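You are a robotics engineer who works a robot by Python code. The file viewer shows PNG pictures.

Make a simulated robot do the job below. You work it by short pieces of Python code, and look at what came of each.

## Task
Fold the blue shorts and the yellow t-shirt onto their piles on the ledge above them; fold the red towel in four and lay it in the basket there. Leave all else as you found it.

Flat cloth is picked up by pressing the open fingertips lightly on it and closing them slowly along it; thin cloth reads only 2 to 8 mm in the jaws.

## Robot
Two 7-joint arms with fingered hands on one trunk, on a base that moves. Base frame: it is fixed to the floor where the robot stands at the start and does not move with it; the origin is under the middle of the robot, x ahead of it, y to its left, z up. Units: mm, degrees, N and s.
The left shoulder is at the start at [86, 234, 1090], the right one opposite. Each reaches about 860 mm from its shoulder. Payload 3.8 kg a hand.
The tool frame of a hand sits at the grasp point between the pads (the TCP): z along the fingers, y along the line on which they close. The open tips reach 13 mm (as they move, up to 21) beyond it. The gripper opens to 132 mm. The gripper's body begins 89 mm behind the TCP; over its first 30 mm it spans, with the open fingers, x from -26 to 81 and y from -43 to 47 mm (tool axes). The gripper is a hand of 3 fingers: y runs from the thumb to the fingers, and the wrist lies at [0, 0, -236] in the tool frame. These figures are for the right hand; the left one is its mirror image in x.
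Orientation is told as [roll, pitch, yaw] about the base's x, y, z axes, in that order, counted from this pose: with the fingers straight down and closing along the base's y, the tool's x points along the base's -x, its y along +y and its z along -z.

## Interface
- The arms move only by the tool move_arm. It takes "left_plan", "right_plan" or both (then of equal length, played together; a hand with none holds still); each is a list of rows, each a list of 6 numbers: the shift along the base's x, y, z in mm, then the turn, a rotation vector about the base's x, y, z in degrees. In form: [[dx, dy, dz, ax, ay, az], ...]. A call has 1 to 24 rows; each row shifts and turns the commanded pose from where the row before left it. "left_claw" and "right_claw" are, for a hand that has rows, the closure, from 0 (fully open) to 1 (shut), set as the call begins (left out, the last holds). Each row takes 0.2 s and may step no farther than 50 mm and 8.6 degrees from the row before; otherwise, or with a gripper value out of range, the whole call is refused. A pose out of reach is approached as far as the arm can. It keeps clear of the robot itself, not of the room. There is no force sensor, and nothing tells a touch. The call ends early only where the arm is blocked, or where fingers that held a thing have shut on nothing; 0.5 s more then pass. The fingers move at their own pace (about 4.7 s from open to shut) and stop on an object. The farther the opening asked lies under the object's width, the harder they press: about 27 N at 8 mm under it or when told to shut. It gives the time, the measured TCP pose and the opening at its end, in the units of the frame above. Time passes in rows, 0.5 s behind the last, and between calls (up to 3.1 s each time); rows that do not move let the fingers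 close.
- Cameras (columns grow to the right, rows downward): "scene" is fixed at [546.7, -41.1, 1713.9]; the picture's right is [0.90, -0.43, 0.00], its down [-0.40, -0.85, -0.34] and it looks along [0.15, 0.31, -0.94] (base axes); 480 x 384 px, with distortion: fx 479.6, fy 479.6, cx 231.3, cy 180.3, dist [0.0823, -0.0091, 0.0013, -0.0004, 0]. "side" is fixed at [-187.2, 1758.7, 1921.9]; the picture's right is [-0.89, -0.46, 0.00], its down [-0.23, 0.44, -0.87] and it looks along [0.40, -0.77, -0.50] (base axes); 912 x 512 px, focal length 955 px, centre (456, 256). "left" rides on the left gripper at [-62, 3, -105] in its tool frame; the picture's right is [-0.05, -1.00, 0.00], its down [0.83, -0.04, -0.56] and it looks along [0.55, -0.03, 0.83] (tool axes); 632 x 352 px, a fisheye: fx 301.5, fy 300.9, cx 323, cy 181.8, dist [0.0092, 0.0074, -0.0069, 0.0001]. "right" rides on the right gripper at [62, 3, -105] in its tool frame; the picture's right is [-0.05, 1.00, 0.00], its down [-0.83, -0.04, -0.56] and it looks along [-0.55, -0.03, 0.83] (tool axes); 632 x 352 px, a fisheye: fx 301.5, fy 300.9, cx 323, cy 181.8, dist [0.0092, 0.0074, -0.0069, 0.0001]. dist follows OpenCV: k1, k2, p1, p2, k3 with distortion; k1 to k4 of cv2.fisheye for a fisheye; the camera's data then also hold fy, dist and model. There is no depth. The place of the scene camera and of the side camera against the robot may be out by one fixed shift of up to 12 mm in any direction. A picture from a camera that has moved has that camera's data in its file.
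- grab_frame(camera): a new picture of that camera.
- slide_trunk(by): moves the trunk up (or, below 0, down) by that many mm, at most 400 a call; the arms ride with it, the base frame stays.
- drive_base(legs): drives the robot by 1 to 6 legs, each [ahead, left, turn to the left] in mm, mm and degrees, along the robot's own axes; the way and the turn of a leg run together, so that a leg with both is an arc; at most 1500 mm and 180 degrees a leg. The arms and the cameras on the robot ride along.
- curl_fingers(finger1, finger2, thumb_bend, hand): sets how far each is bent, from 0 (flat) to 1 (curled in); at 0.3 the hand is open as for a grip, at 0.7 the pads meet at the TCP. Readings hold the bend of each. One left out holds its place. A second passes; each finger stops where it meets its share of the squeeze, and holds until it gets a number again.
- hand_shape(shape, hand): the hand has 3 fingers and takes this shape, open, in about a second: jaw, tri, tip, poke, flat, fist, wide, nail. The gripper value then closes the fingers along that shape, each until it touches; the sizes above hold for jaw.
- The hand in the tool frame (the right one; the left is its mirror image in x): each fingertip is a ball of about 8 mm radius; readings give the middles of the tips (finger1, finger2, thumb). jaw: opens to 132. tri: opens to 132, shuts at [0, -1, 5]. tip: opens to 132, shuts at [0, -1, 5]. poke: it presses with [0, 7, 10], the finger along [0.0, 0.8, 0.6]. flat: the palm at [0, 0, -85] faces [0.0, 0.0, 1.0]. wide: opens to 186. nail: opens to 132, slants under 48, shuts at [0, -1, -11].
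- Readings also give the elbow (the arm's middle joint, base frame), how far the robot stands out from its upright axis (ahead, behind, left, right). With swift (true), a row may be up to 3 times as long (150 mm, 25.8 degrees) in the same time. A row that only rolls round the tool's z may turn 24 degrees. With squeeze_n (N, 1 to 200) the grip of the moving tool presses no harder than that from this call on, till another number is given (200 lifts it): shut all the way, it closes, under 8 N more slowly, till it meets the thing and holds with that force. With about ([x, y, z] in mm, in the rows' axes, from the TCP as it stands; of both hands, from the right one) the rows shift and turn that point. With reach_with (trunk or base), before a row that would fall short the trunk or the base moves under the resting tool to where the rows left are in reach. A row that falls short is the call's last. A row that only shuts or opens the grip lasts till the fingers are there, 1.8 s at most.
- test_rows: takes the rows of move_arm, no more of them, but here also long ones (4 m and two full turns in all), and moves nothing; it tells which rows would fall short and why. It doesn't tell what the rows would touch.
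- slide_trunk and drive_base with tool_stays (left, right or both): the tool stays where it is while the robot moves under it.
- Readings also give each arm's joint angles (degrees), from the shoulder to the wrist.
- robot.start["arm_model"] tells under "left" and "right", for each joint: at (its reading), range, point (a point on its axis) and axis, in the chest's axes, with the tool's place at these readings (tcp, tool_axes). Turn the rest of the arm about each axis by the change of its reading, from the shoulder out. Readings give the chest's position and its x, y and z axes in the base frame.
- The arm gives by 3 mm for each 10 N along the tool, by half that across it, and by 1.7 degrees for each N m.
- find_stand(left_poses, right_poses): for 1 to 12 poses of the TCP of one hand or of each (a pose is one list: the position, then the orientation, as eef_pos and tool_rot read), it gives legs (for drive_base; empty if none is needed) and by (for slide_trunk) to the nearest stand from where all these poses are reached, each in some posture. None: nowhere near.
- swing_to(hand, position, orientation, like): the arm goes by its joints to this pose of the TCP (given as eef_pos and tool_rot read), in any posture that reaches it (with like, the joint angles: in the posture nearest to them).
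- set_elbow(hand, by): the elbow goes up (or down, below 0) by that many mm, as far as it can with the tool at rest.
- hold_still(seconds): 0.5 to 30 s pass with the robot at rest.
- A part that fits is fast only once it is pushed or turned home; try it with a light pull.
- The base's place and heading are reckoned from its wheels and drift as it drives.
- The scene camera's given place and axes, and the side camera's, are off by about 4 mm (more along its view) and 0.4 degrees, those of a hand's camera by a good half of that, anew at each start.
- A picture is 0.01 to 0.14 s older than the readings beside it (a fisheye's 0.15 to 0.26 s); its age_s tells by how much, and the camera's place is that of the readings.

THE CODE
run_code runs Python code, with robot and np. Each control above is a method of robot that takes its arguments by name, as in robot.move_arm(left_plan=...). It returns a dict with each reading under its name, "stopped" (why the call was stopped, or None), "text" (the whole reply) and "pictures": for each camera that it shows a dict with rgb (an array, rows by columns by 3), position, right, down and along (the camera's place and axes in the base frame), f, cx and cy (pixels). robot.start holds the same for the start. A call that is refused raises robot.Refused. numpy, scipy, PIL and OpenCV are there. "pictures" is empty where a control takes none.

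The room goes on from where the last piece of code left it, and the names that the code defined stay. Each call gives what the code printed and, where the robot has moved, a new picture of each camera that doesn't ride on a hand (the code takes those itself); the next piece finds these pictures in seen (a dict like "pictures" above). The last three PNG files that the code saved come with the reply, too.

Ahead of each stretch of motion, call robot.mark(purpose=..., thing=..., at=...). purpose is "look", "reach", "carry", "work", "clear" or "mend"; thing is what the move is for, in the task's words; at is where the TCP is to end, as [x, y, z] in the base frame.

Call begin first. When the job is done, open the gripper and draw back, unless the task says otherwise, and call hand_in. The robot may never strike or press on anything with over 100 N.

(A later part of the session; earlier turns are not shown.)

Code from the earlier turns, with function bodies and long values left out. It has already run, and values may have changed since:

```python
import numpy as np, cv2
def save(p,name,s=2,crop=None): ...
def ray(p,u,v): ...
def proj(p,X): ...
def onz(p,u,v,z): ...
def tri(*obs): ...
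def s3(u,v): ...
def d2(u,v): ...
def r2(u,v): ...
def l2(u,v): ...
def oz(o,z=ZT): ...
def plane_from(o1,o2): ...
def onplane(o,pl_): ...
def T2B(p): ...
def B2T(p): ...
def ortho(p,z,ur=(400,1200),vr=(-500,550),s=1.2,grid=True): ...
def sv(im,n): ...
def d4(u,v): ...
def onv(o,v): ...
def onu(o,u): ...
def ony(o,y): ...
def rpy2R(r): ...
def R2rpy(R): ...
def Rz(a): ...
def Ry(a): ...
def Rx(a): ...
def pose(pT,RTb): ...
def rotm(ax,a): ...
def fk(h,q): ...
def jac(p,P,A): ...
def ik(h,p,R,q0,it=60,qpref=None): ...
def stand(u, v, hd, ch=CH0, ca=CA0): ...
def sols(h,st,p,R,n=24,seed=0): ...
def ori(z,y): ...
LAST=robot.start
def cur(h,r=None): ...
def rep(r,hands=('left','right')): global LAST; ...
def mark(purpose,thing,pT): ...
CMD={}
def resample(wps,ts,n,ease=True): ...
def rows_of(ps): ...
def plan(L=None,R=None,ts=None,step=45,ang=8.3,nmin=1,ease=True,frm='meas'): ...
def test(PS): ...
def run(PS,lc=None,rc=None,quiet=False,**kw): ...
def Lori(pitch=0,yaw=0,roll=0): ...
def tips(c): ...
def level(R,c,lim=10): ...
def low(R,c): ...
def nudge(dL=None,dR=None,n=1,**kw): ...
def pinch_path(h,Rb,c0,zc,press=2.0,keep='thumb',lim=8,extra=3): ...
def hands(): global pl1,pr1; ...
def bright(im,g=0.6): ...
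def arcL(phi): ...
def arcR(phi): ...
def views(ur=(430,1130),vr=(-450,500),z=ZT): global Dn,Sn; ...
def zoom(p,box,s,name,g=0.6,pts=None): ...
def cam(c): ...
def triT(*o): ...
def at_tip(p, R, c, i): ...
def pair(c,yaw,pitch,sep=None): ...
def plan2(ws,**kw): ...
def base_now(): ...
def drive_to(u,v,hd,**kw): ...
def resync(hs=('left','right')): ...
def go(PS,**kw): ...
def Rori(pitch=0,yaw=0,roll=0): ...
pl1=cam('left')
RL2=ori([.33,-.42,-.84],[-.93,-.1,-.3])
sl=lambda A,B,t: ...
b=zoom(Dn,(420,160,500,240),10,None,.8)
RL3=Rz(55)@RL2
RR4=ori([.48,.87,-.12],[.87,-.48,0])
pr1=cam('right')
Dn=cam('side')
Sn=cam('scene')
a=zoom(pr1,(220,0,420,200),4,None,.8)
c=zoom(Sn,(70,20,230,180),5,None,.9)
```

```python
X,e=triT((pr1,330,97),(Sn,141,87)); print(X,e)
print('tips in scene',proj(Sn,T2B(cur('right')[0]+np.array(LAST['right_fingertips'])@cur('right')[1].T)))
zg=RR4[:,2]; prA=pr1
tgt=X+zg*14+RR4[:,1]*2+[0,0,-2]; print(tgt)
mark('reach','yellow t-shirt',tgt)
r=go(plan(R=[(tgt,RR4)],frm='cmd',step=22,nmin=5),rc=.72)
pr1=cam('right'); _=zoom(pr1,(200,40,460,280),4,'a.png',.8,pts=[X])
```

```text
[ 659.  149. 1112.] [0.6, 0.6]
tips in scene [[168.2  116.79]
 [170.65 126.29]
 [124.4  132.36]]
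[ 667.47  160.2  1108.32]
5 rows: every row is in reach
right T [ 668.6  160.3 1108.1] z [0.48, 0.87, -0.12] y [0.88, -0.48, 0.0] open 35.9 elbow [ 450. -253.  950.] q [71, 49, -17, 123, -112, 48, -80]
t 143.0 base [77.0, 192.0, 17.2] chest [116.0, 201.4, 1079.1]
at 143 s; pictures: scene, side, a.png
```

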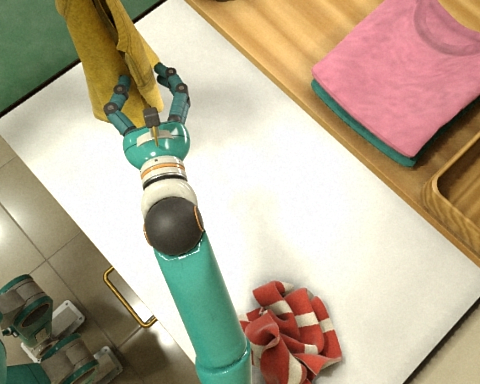

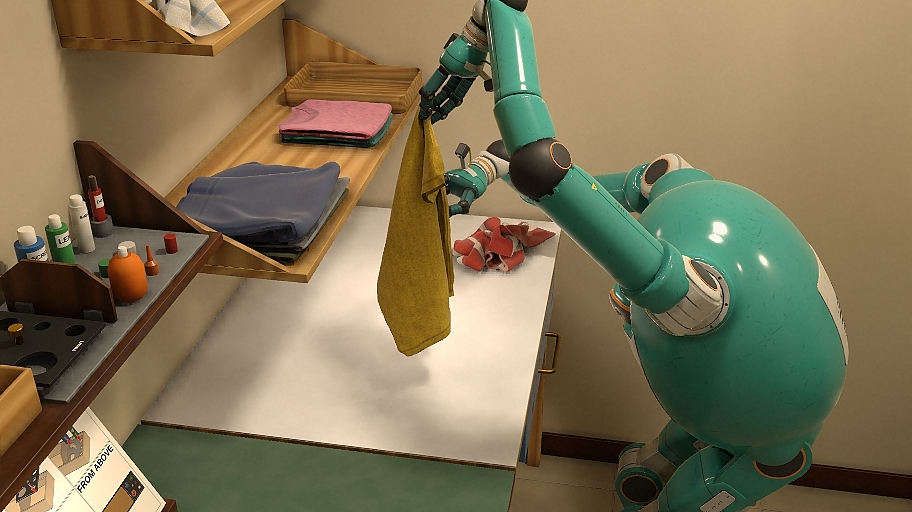

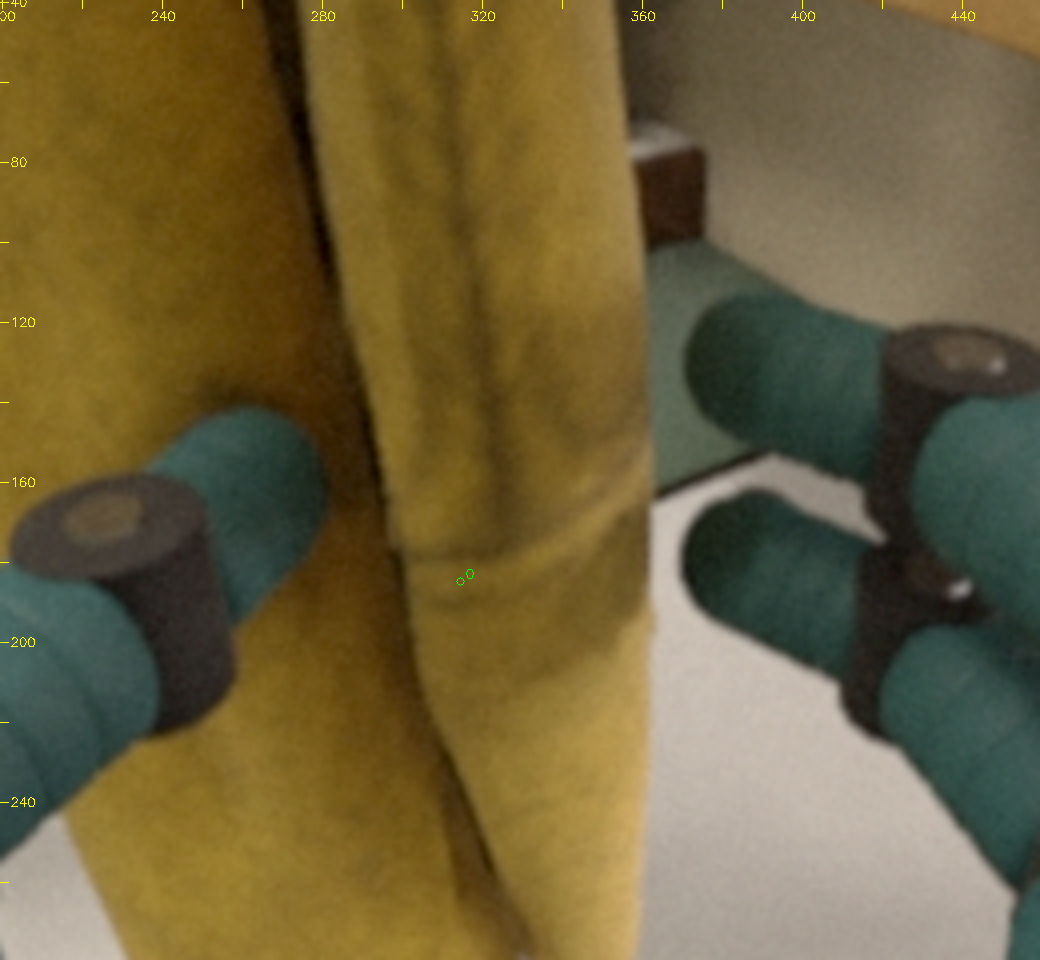

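```python
r=nudge(dR=[0,0,0],n=2,rc=1)
mark('work','yellow t-shirt',[560,305,1260])
RLd=ori([.15,-.25,-.95],[-1,0,0]); RRd=ori([.15,.25,-.95],[1,0,0])
PS=plan(L=[([640,275,1305],sl(RL3,RLd,.4)),([590,305,1275],sl(RL3,RLd,.8)),([560,305,1260],RLd)],R=[([640,115,1150],sl(RR4,RRd,.35)),([592,65,1225],sl(RR4,RRd,.8)),([560,55,1260],RRd)],frm='cmd',step=30)
print([round(np.linalg.norm(a[0]-b[0])) for a,b in zip(PS['left'],PS['right'])])
r=go(PS)
hands(); _=zoom(cam('side'),(340,40,620,400),3,'a.png',.8)
```

```text
right cmd [ 667.5  160.2 1108.3] err [ 0.8 -0.2 -0.1] rot [-0.1 -0.2 -0. ] [[12.5, 5.1, 6.9], [-11.7, 4.8, 6.2], [-0.4, -5.5, 4.9]] 0.0
[230, 227, 224, 223, 223, 225, 232, 239, 245, 246, 248, 250]
11 rows: every row is in reach
left T [ 560.1  305.6 1259.4] z [0.15, -0.25, -0.96] y [-0.99, -0.04, -0.14] open 0.0 elbow [ 424.  561. 1284.] q [146, 69, -59, 87, -57, 113, 69]
right T [ 561.    54.7 1259.6] z [0.15, 0.25, -0.96] y [0.99, -0.04, 0.14] open 0.0 elbow [ 456. -206. 1277.] q [142, 60, -50, 85, -62, 115, -104]
t 148.9 base [77.0, 191.9, 17.2] chest [116.0, 201.2, 1079.8]
at 150 s; pictures: scene, side, hands.png, a.png
```

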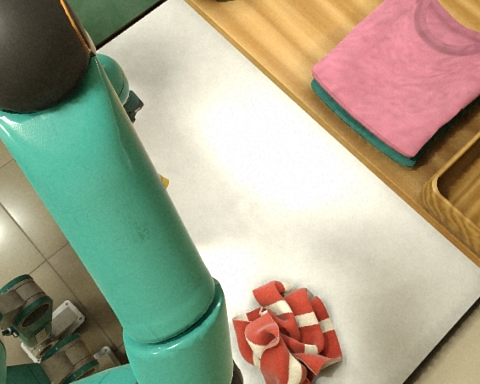

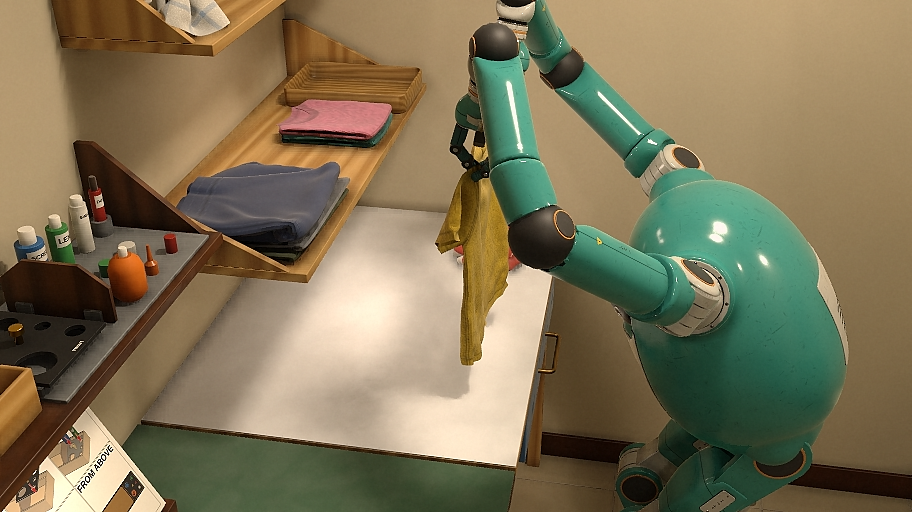

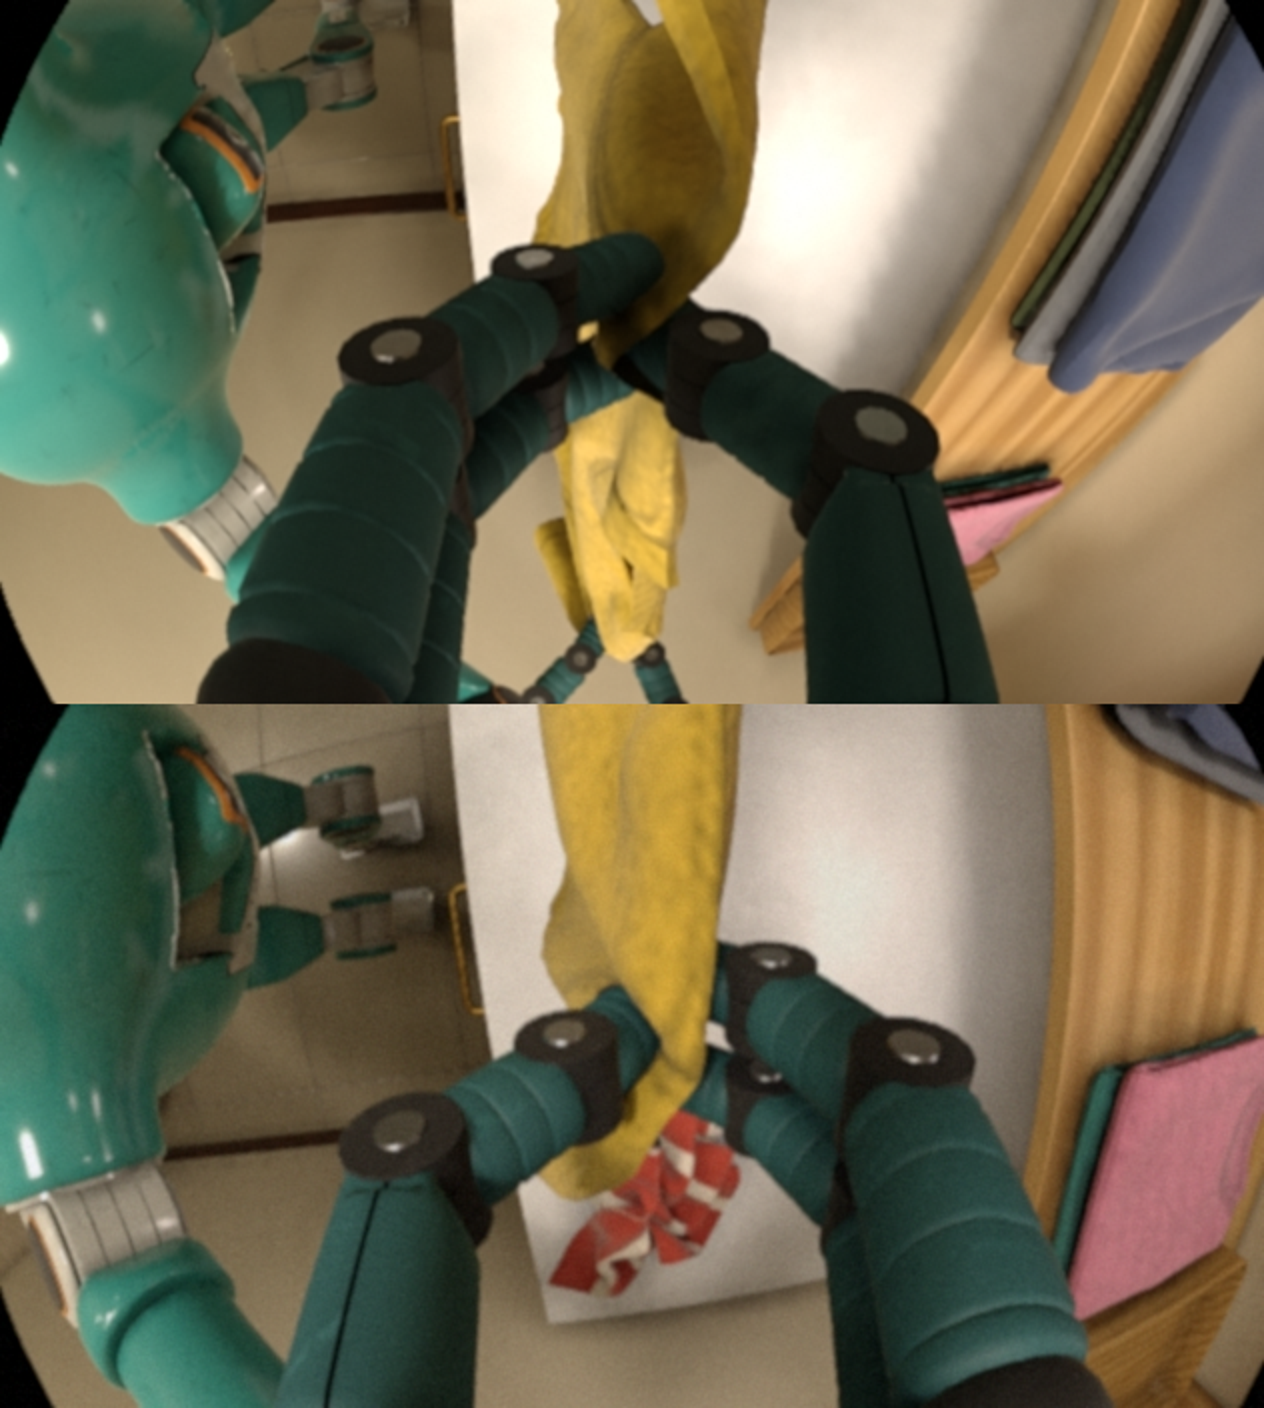

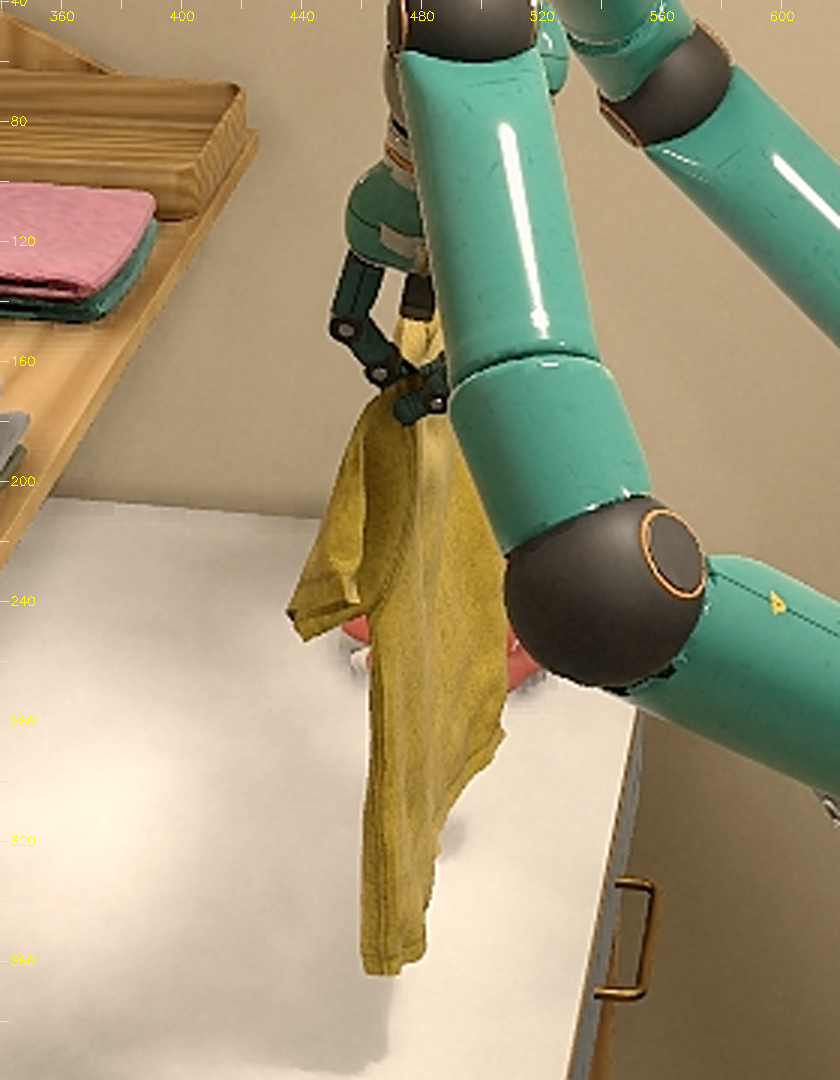

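```python
VC=180
def sh(u,z,pitch,inw,sep=266):
    s=np.sin(np.radians(inw)); 
    RL_=Ry(-pitch)@ori([0,-s,-np.sqrt(1-s*s)],[-1,0,0]); RR_=Ry(-pitch)@ori([0,s,-np.sqrt(1-s*s)],[1,0,0])
    return (np.array([u,VC+sep/2,z]),RL_),(np.array([u,VC-sep/2,z]),RR_)
def plansh(ws,**kw):
    W=[sh(*w) for w in ws]; return plan(L=[w[0] for w in W],R=[w[1] for w in W],frm='cmd',**kw)
ws=[(450,1235,0,22),(418,1170,-6,25),(425,1085,-8,25),(520,1000,-8,18),(680,890,0,10),(800,835,12,5),(880,815,21,3)]
PS=plansh(ws,step=34); t=test(PS)
print([ (p-236*R[:,2]).round(0).tolist() for p,R in PS['left'][-10:]])
```

```text
33 rows: every row is in reach
[[696.0, 349.0, 1108.0], [709.0, 345.0, 1097.0], [723.0, 341.0, 1085.0], [736.0, 338.0, 1075.0], [748.0, 334.0, 1067.0], [759.0, 332.0, 1059.0], [769.0, 330.0, 1052.0], [779.0, 328.0, 1045.0], [787.0, 327.0, 1040.0], [796.0, 325.0, 1035.0]]
at 152 s; pictures: scene, side
```

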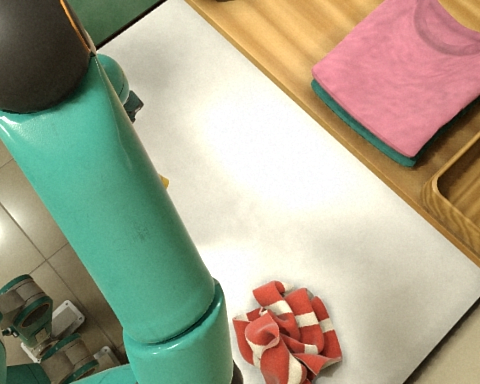

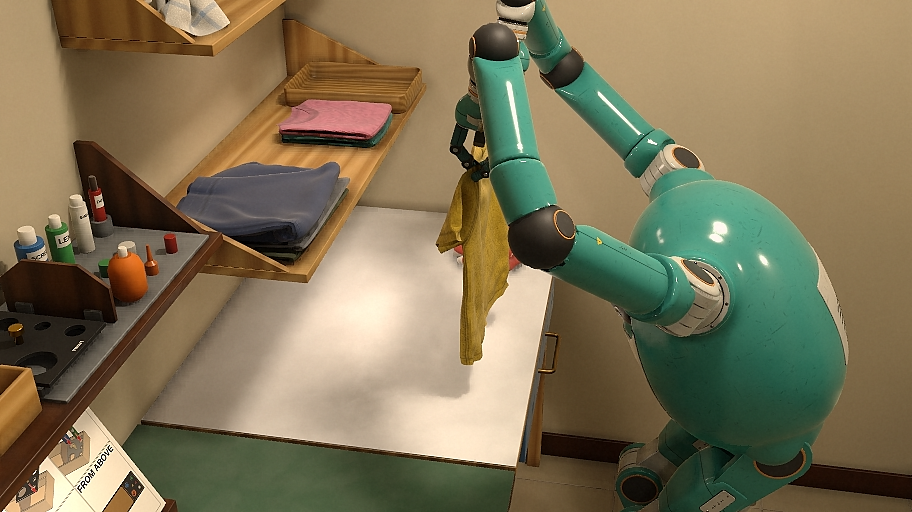

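```python
mark('work','yellow t-shirt',[880,313,815])
r=run(PS)
hands(); views()
```

```text
left T [879.6 313.1 815.2] z [0.36, -0.05, -0.93] y [-0.93, -0.0, -0.36] open 0.0 elbow [ 533.  463. 1077.] q [108, 41, -81, 51, -96, 63, 36]
right T [880.9  47.  815.7] z [0.35, 0.05, -0.93] y [0.93, 0.0, 0.35] open 0.0 elbow [ 537. -110. 1070.] q [108, 34, -78, 46, -99, 65, -143]
t 159.3 base [77.0, 192.0, 17.2] chest [116.0, 201.1, 1079.4]
at 160 s; pictures: scene, side, hands.png, o1.png
```

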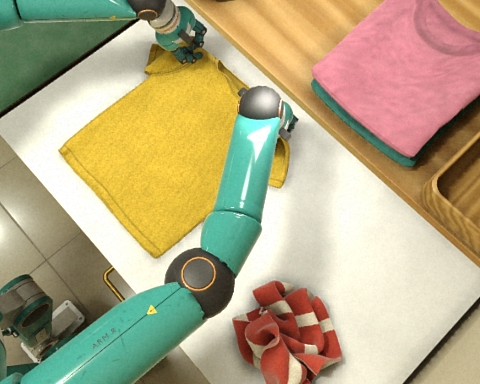

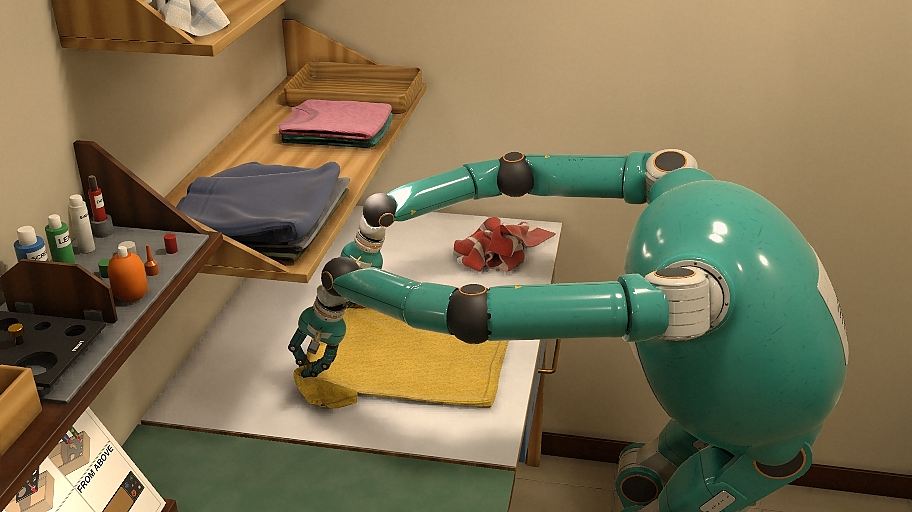

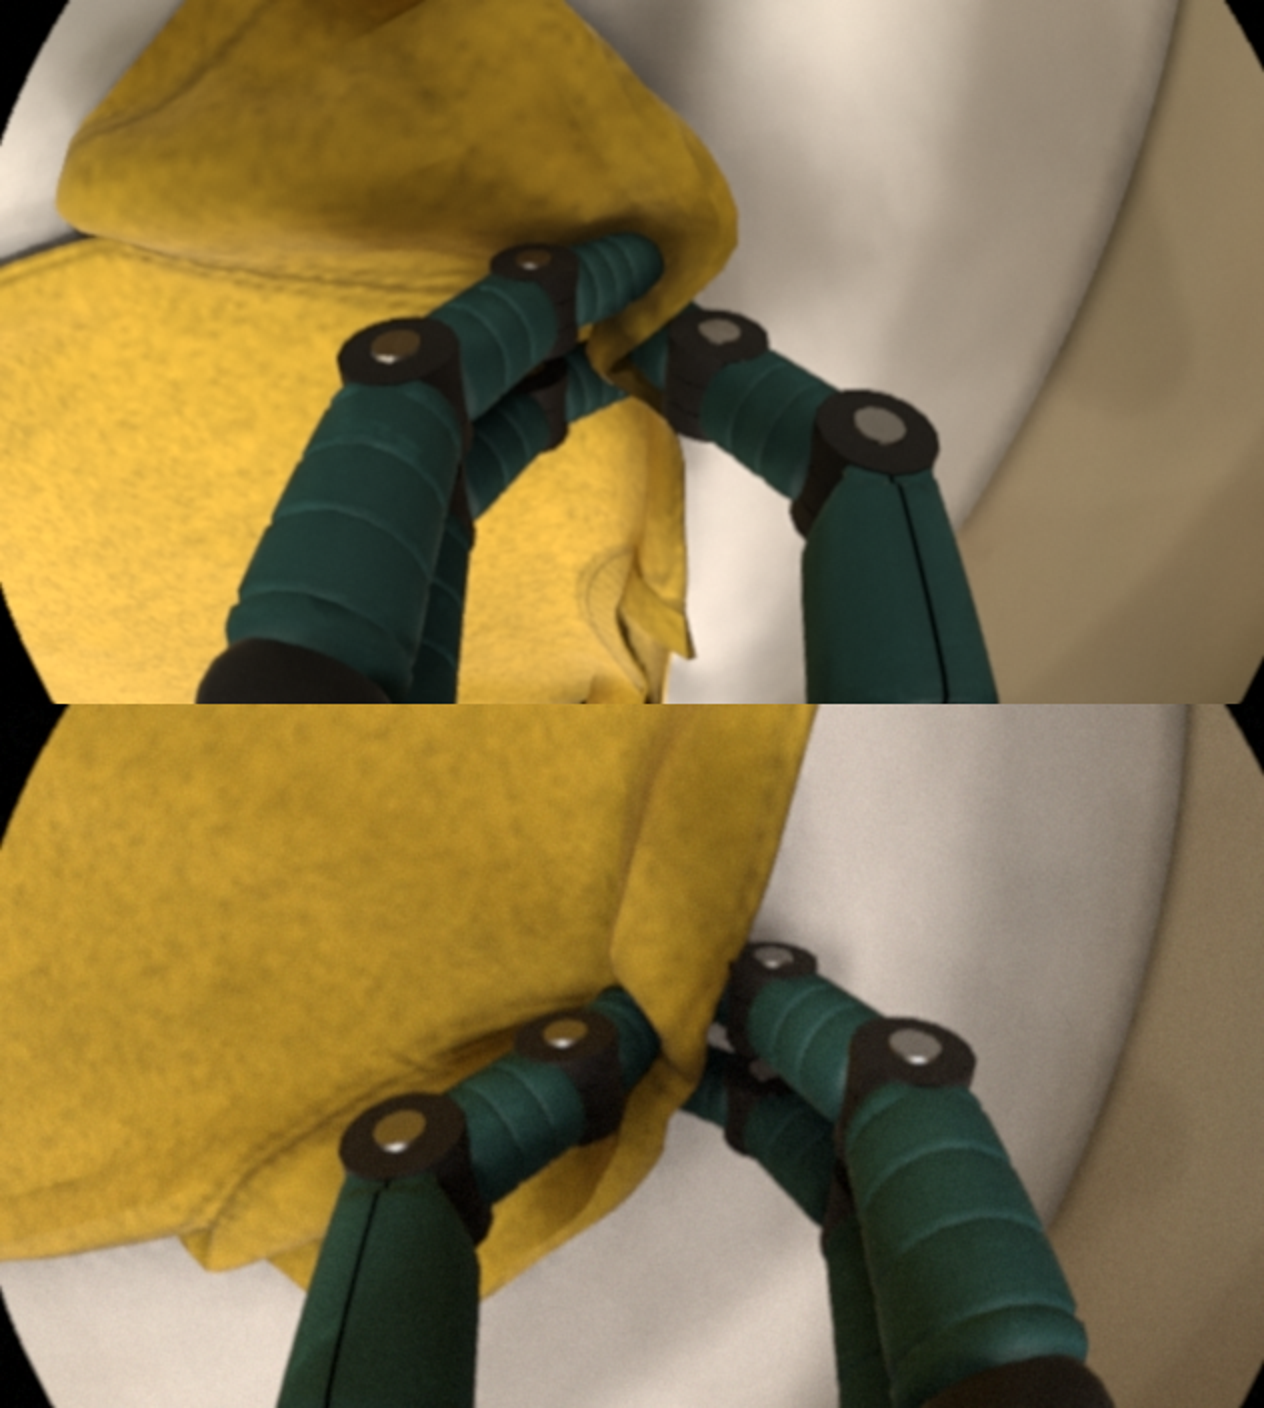

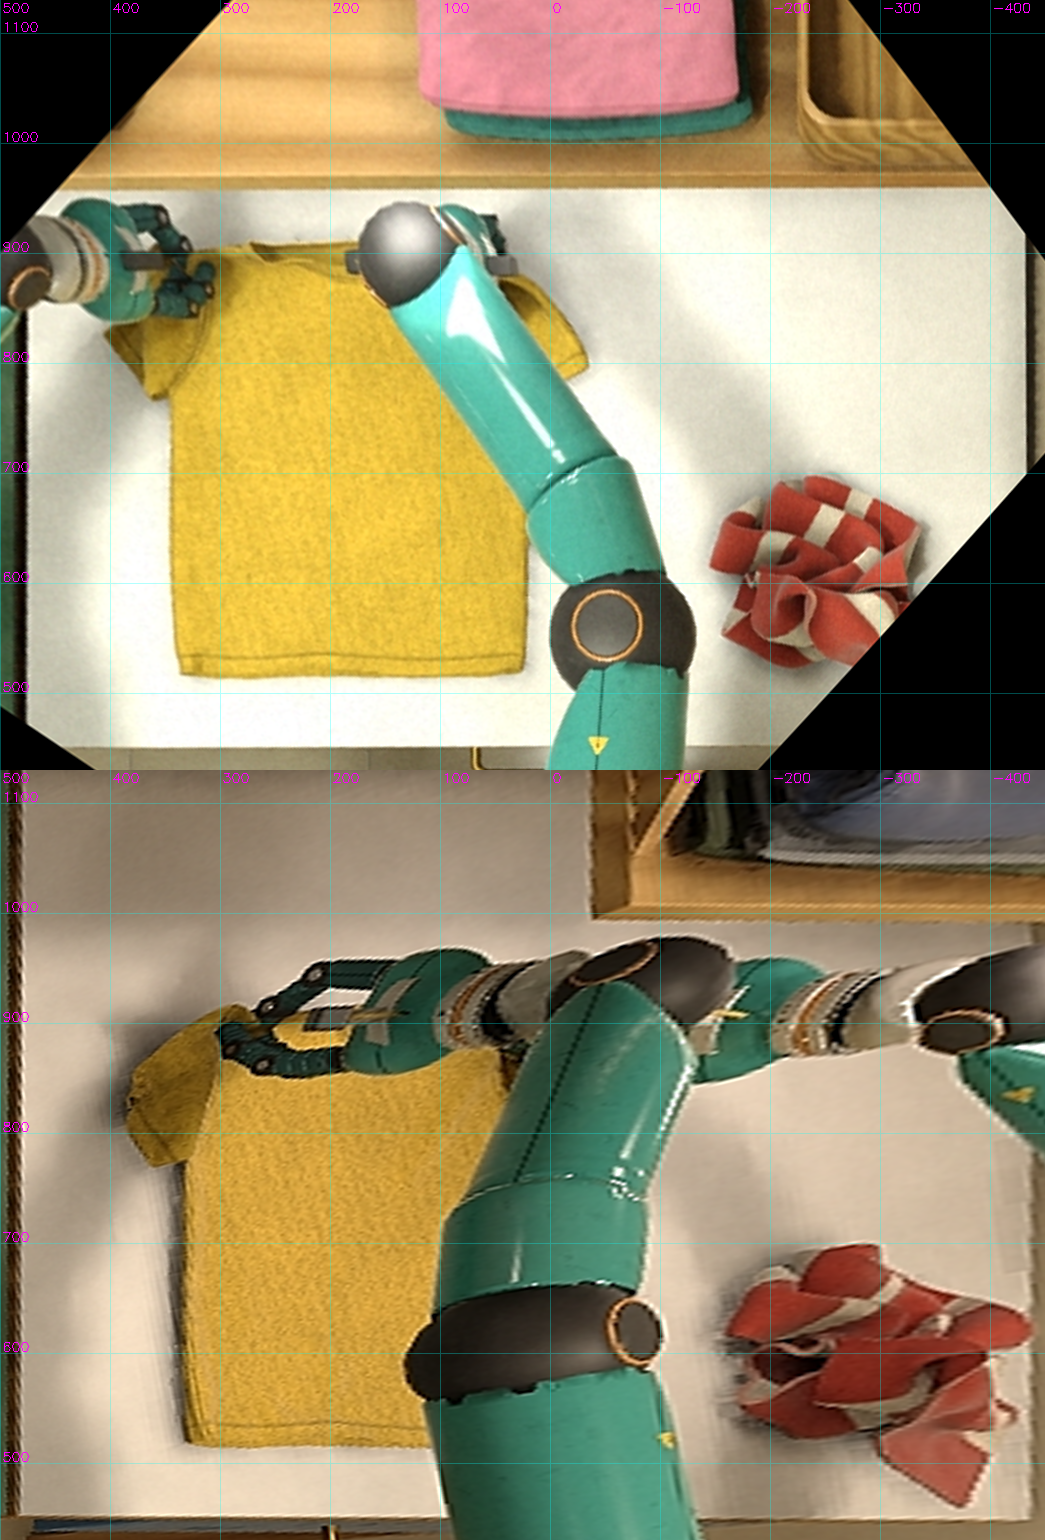

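```python
mark('clear','yellow t-shirt',[890,313,835])
pL,RL_=CMD['left']; pR,RR_=CMD['right']
PS=plan(L=[(pL+[14,0,3],None),(pL+[20,0,24],None)],R=[(pR+[14,0,3],None),(pR+[20,0,24],None)],ts=[0,.6,1],frm='cmd',nmin=9,ease=False)
r=go(PS,lc=.55,rc=.55)
mark('reach','yellow t-shirt',[865,267,806])
PS=plan(L=[([850,295,848],sl(RL_,Lori(10),.45)),([805,270,838],Lori(10))],R=[([700,130,875],sl(RR_,Rori(0),.45)),([490,235,865],Rori(0,0,8))],frm='cmd',step=42)
print([ (p-236*R[:,2]).round(0).tolist() for p,R in PS['left'][::3]])
r=go(PS)
views()
```

```text
9 rows: every row is in reach
left T [899.7 313.5 838.2] z [0.36, -0.05, -0.93] y [-0.93, -0.0, -0.36] open 59.3 elbow [ 538.  435. 1083.] q [110, 37, -79, 40, -94, 65, 29]
right T [900.2  46.9 838.5] z [0.36, 0.05, -0.93] y [0.93, 0.0, 0.36] open 60.8 elbow [ 540.  -79. 1079.] q [111, 29, -76, 34, -97, 66, -151]
t 162.6 base [76.9, 192.0, 17.2] chest [116.2, 201.1, 1079.3]
[[816.0, 325.0, 1059.0], [804.0, 323.0, 1066.0], [791.0, 315.0, 1073.0], [780.0, 301.0, 1076.0], [770.0, 284.0, 1074.0], [764.0, 270.0, 1070.0]]
15 rows: every row is in reach
left T [804.7 270.5 838.2] z [0.17, 0.0, -0.99] y [0.0, 1.0, 0.01] open 59.3 elbow [ 535.  458. 1101.] q [112, 41, -82, 62, -92, 77, -44]
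right T [490.5 234.8 865. ] z [-0.0, 0.14, -0.99] y [0.0, -0.99, -0.14] open 59.3 elbow [ 540.  -94. 1093.] q [112, 32, -73, 114, -92, 83, 15]
t 166.2 base [77.0, 192.0, 17.2] chest [116.1, 201.1, 1079.5]
at 166 s; pictures: scene, side, o1.png
```

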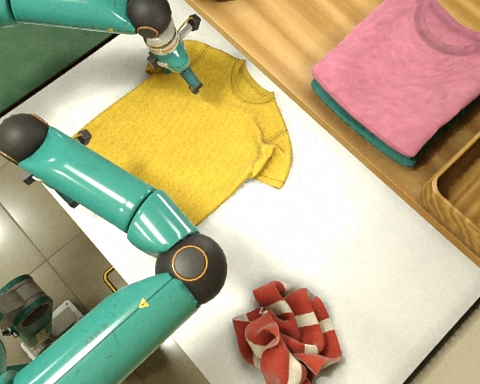

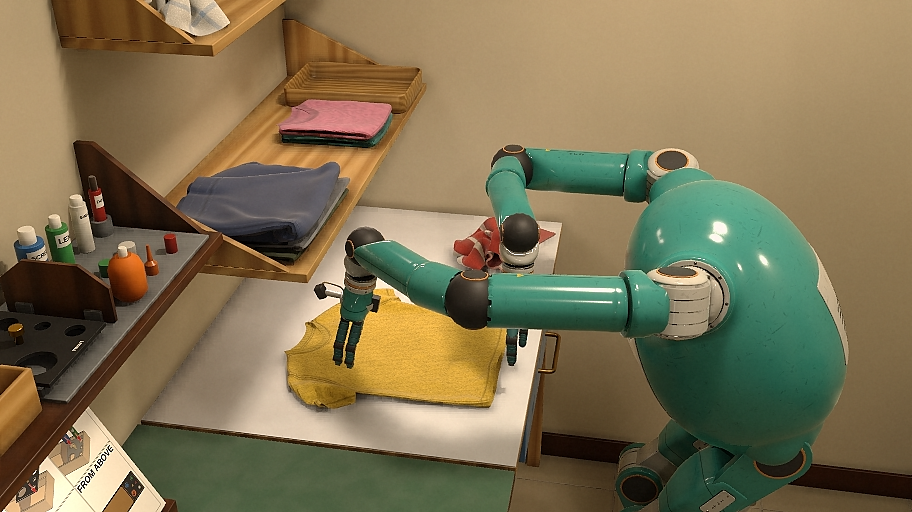

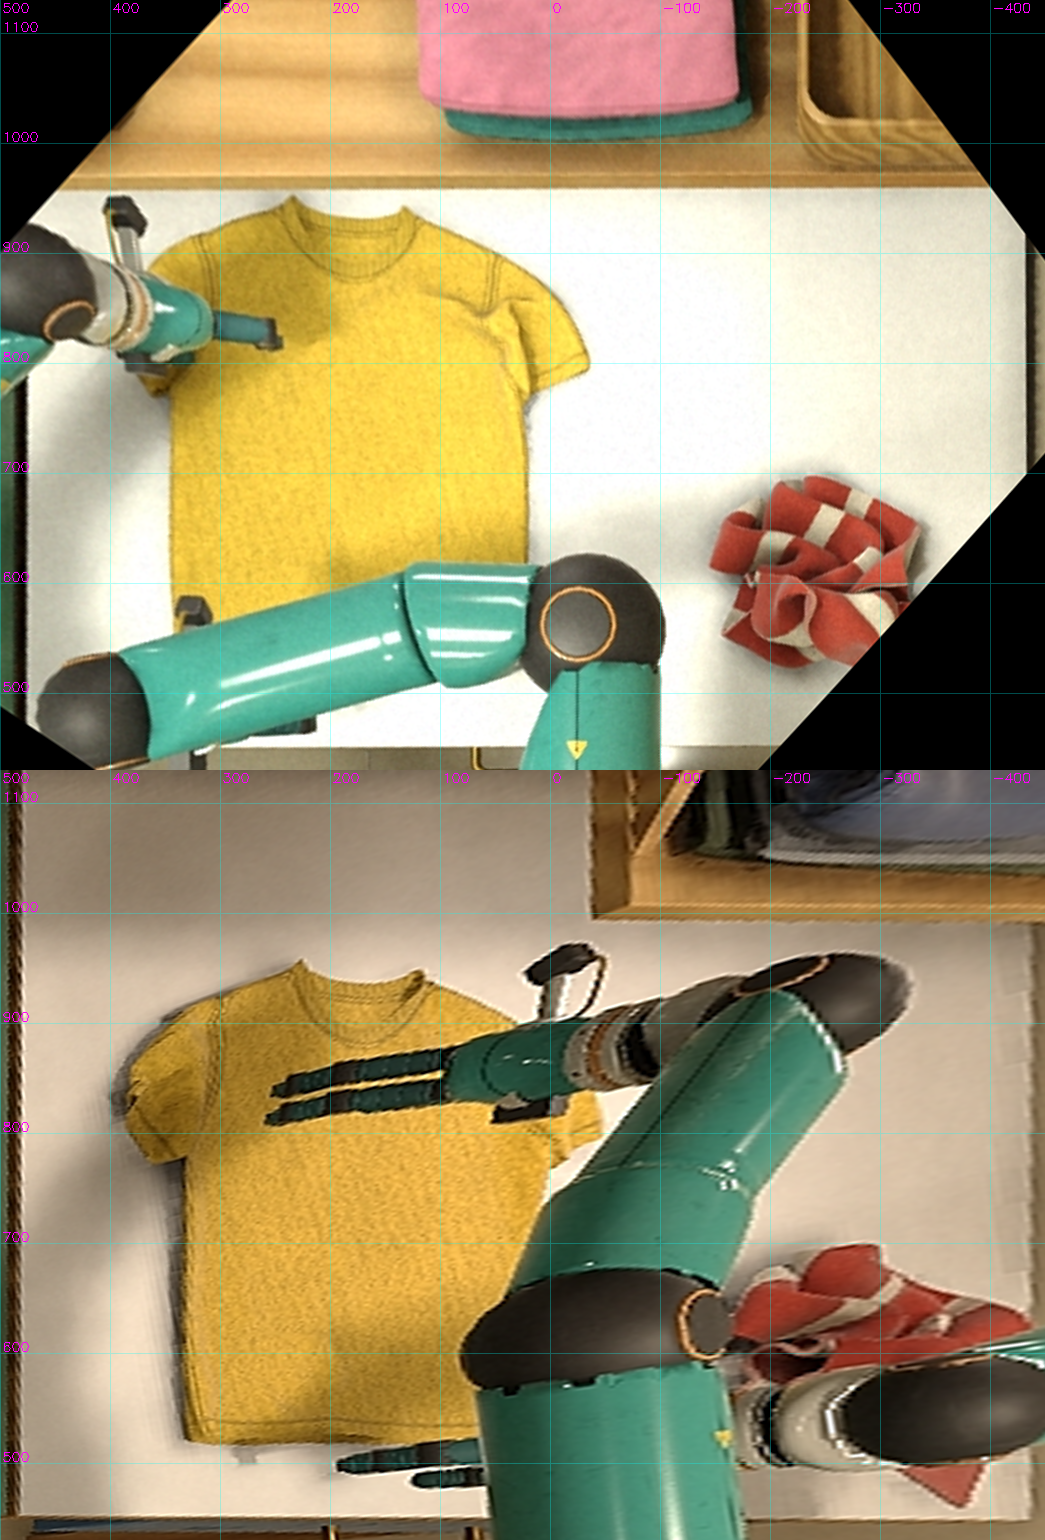

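```python
r=drive_to(205,178,0,tool_stays='both')
c0=.55; RbL=Lori(9); RbR=Rori(0); RgL=level(RbL,c0); RgR=level(RbR,c0)
zl=793.5+low(RgL,c0); zr=797+low(RgR,c0)
PS=plan(L=[([888,269,zl+16],RgL),([890,269,zl-1],RgL)],R=[([538,268,zr+18],RgR),([541,268,zr-1],RgR)],frm='cmd',step=22)
r=go(PS)
def errs(hs=('left','right')):
    for h in hs: print(h,'err',(cur(h)[0]-CMD[h][0]).round(1),'underside',round(cur(h)[0][2]+(np.array(LAST[h+'_fingertips'])@cur(h)[1].T)[:,2].min()-8,1),LAST[h+'_fingertips'],LAST[h+'_opening'])
errs(); hands()
sv(np.hstack([ortho(pl1,797,ur=(750,1000),vr=(130,420),s=2),ortho(pr1,797,ur=(420,670),vr=(130,420),s=2)]),'o1.png')
```

```text
left T [804.2 271.7 837.6] z [0.18, 0.0, -0.98] y [-0.0, 1.0, 0.0] open 59.3 elbow [ 597.  515. 1115.] q [113, 49, -84, 86, -94, 76, -27]
right T [490.2 235.3 864.7] z [-0.0, 0.14, -0.99] y [0.0, -0.99, -0.14] open 59.3 elbow [ 615.  -70. 1092.] q [113, 32, -73, 128, -94, 84, 30]
t 168.6 base [141.5, 226.2, 17.1] chest [181.7, 240.2, 1078.6]
base T [202.1 174.2  -0.1]
7 rows: every row is in reach
left T [890.5 269.3 806. ] z [0.16, 0.04, -0.99] y [0.0, 1.0, 0.04] open 59.3 elbow [ 614.  435. 1082.] q [112, 34, -84, 52, -92, 76, -47]
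right T [541.  268.4 808.5] z [0.0, -0.02, -1.0] y [0.0, -1.0, 0.02] open 59.3 elbow [ 612.  -17. 1071.] q [112, 22, -80, 107, -95, 86, 20]
t 170.4 base [141.6, 226.3, 17.1] chest [182.1, 240.4, 1078.6]
left err [ 0.5  0.3 -0. ] underside 792.5 [[-11.4, 38.1, 5.1], [11.9, 38.4, 4.9], [-0.6, -39.5, 4.2]] 59.3
right err [-0.   0.4 -0.1] underside 795.9 [[11.8, 39.1, 4.3], [-12.3, 38.0, 4.1], [-0.5, -38.6, 4.0]] 59.3
at 170 s; pictures: scene, side, hands.png, o1.png
```

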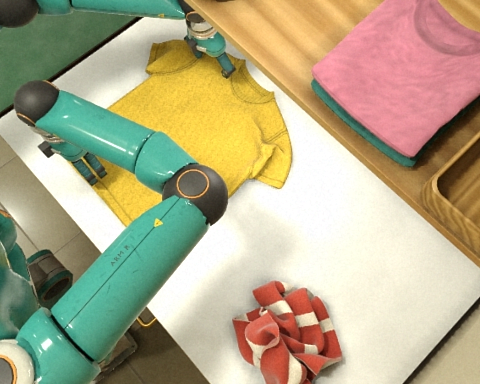

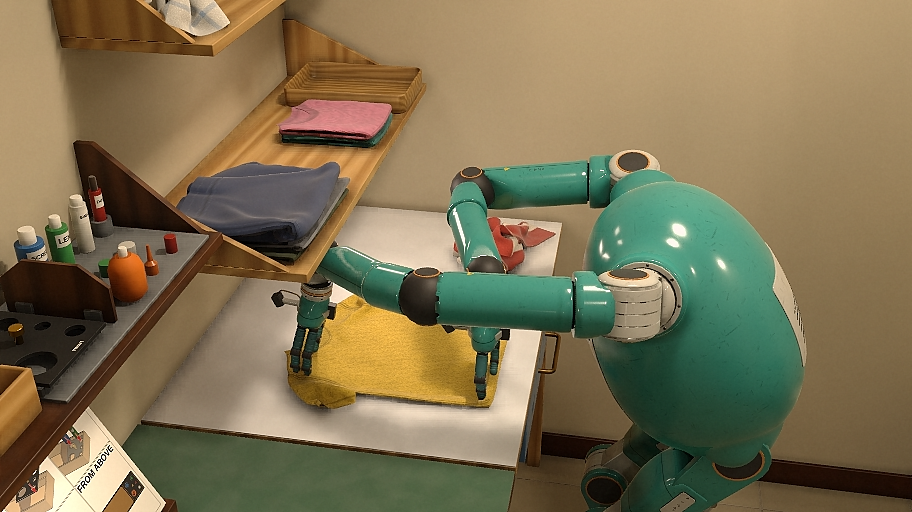

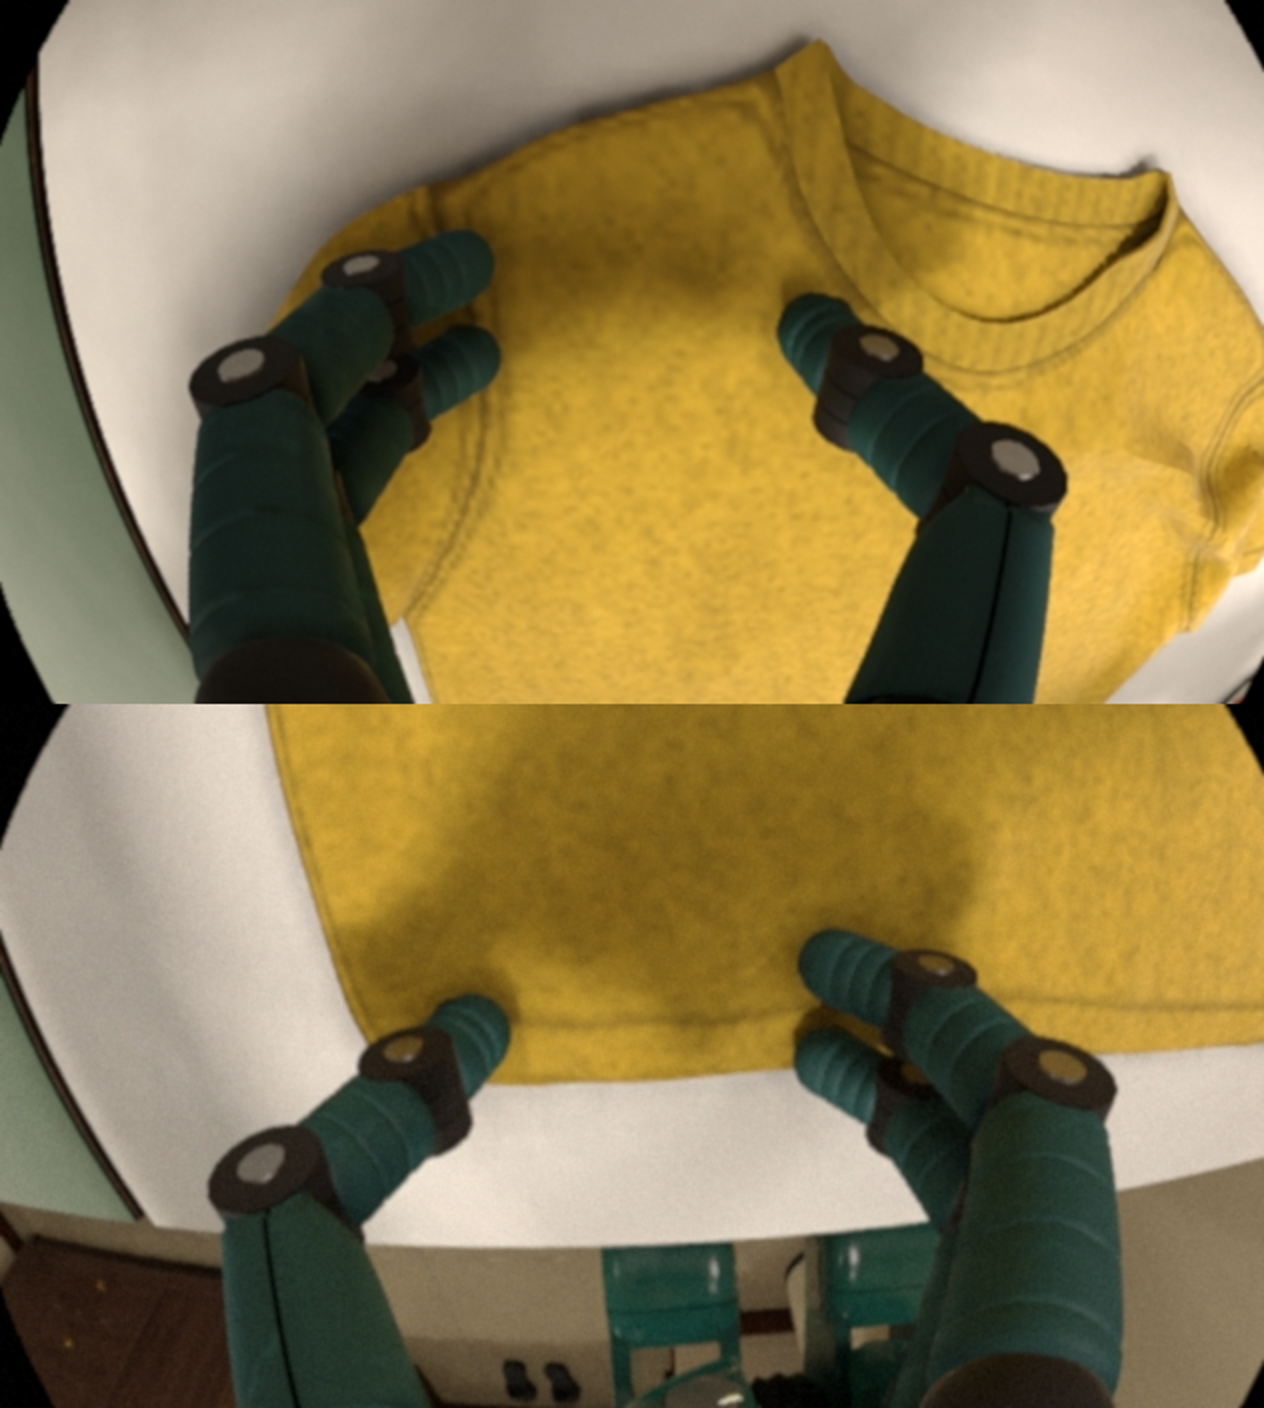

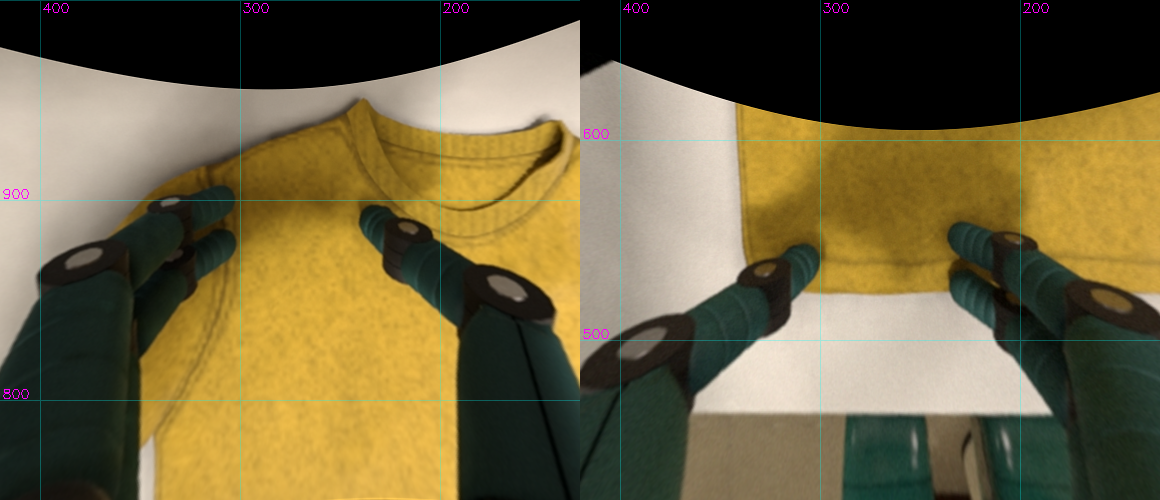

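```python
r=nudge([0,0,-4],[5,0,-4]); errs()
```

```text
left cmd [890. 269. 802.] err [ 0.1  0.3 -0.1] rot [-0.1 -0.1 -0.1] [[-11.4, 38.1, 5.1], [11.9, 38.4, 4.9], [-0.6, -39.5, 4.2]] 59.3
right cmd [546.  268.  804.6] err [-0.3  0.3  2. ] rot [-0.   0.   0.1] [[12.0, 37.3, 4.7], [-12.3, 38.0, 4.1], [-0.5, -38.6, 4.0]] 59.3
left err [ 0.1  0.3 -0.1] underside 788.4 [[-11.4, 38.1, 5.1], [11.9, 38.4, 4.9], [-0.6, -39.5, 4.2]] 59.3
right err [-0.3  0.3  2. ] underside 794.0 [[12.0, 37.3, 4.7], [-12.3, 38.0, 4.1], [-0.5, -38.6, 4.0]] 59.3
at 171 s; pictures: scene, side
```

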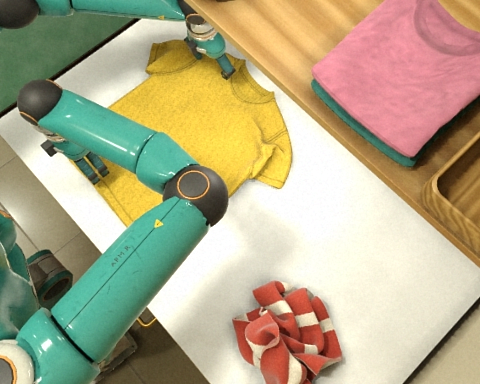

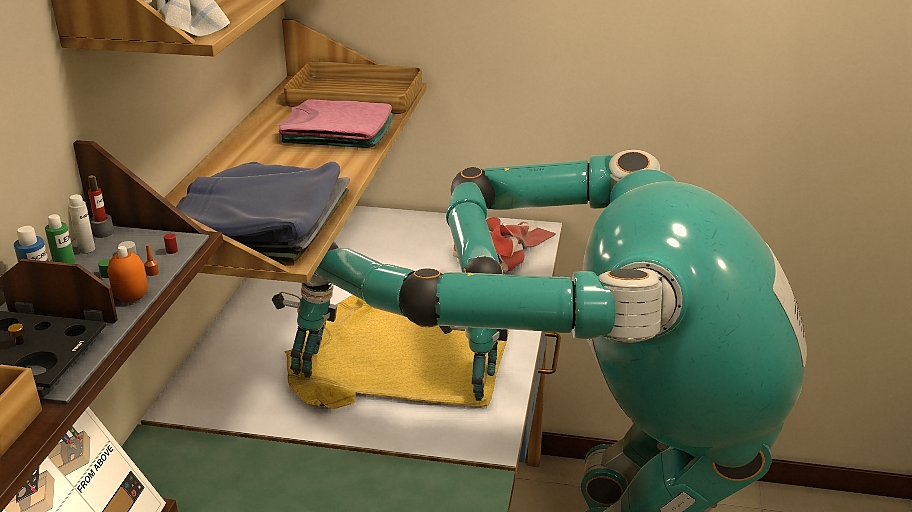

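```python
r=nudge([0,0,-3.2],None); errs(('left',))
```

```text
left cmd [890.  269.  798.8] err [ 0.1 -0.4  0.6] rot [-0.1 -0.1 -0.1] [[-11.4, 38.1, 5.1], [11.9, 38.4, 4.9], [-0.6, -39.5, 4.2]] 59.5
left err [ 0.1 -0.4  0.6] underside 785.9 [[-11.4, 38.1, 5.1], [11.9, 38.4, 4.9], [-0.6, -39.5, 4.2]] 59.5
at 172 s; pictures: scene, side
```

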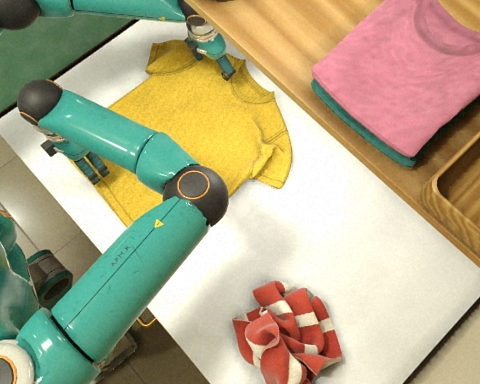

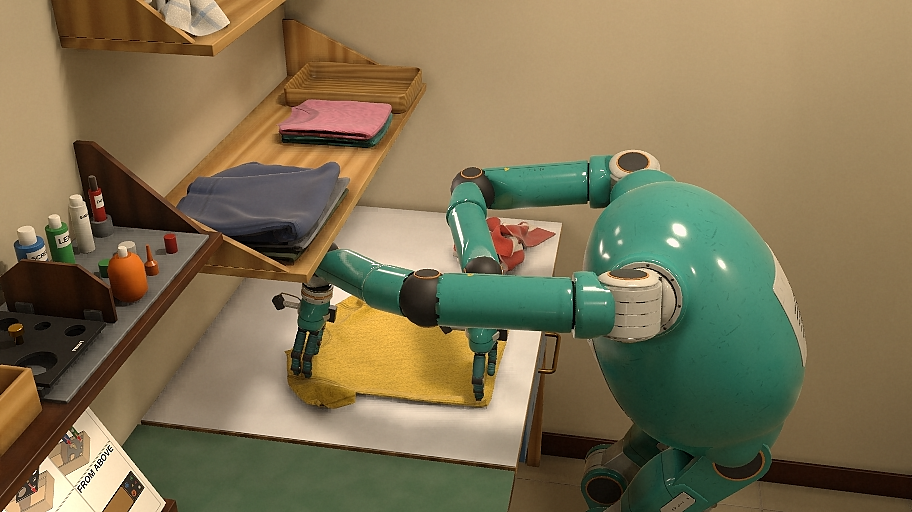

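```python
PS={'left':pinch_path('left',RbL,c0,785.8,press=2.7,keep='thumb',lim=6,extra=2),'right':pinch_path('right',RbR,c0,794,press=2.3,keep='fingers',lim=2,extra=2)}
r=run(PS,lc=1,rc=1); errs(); hands(); views()
```

```text
left T [889.7 239.2 799.2] z [0.16, 0.1, -0.98] y [0.0, 0.99, 0.1] open 0.0 elbow [ 614.  389. 1077.] q [113, 25, -86, 43, -94, 78, -47]
right T [545.6 238.  807.2] z [-0.0, -0.03, -1.0] y [0.0, -1.0, 0.03] open 0.0 elbow [ 614.  -44. 1072.] q [111, 26, -80, 111, -95, 87, 19]
t 174.8 base [141.7, 226.2, 17.1] chest [181.7, 239.9, 1078.6]
left err [-0.3  0.2  2. ] underside 784.1 [[-12.2, 6.6, 7.3], [12.4, 7.4, 6.1], [-0.2, -10.9, 5.0]] 0.0
right err [-0.4 -0.4  2.6] underside 793.5 [[11.5, 6.5, 5.9], [-11.8, 5.7, 5.8], [0.0, -13.8, 5.2]] 0.0
at 175 s; pictures: scene, side, hands.png, o1.png
```

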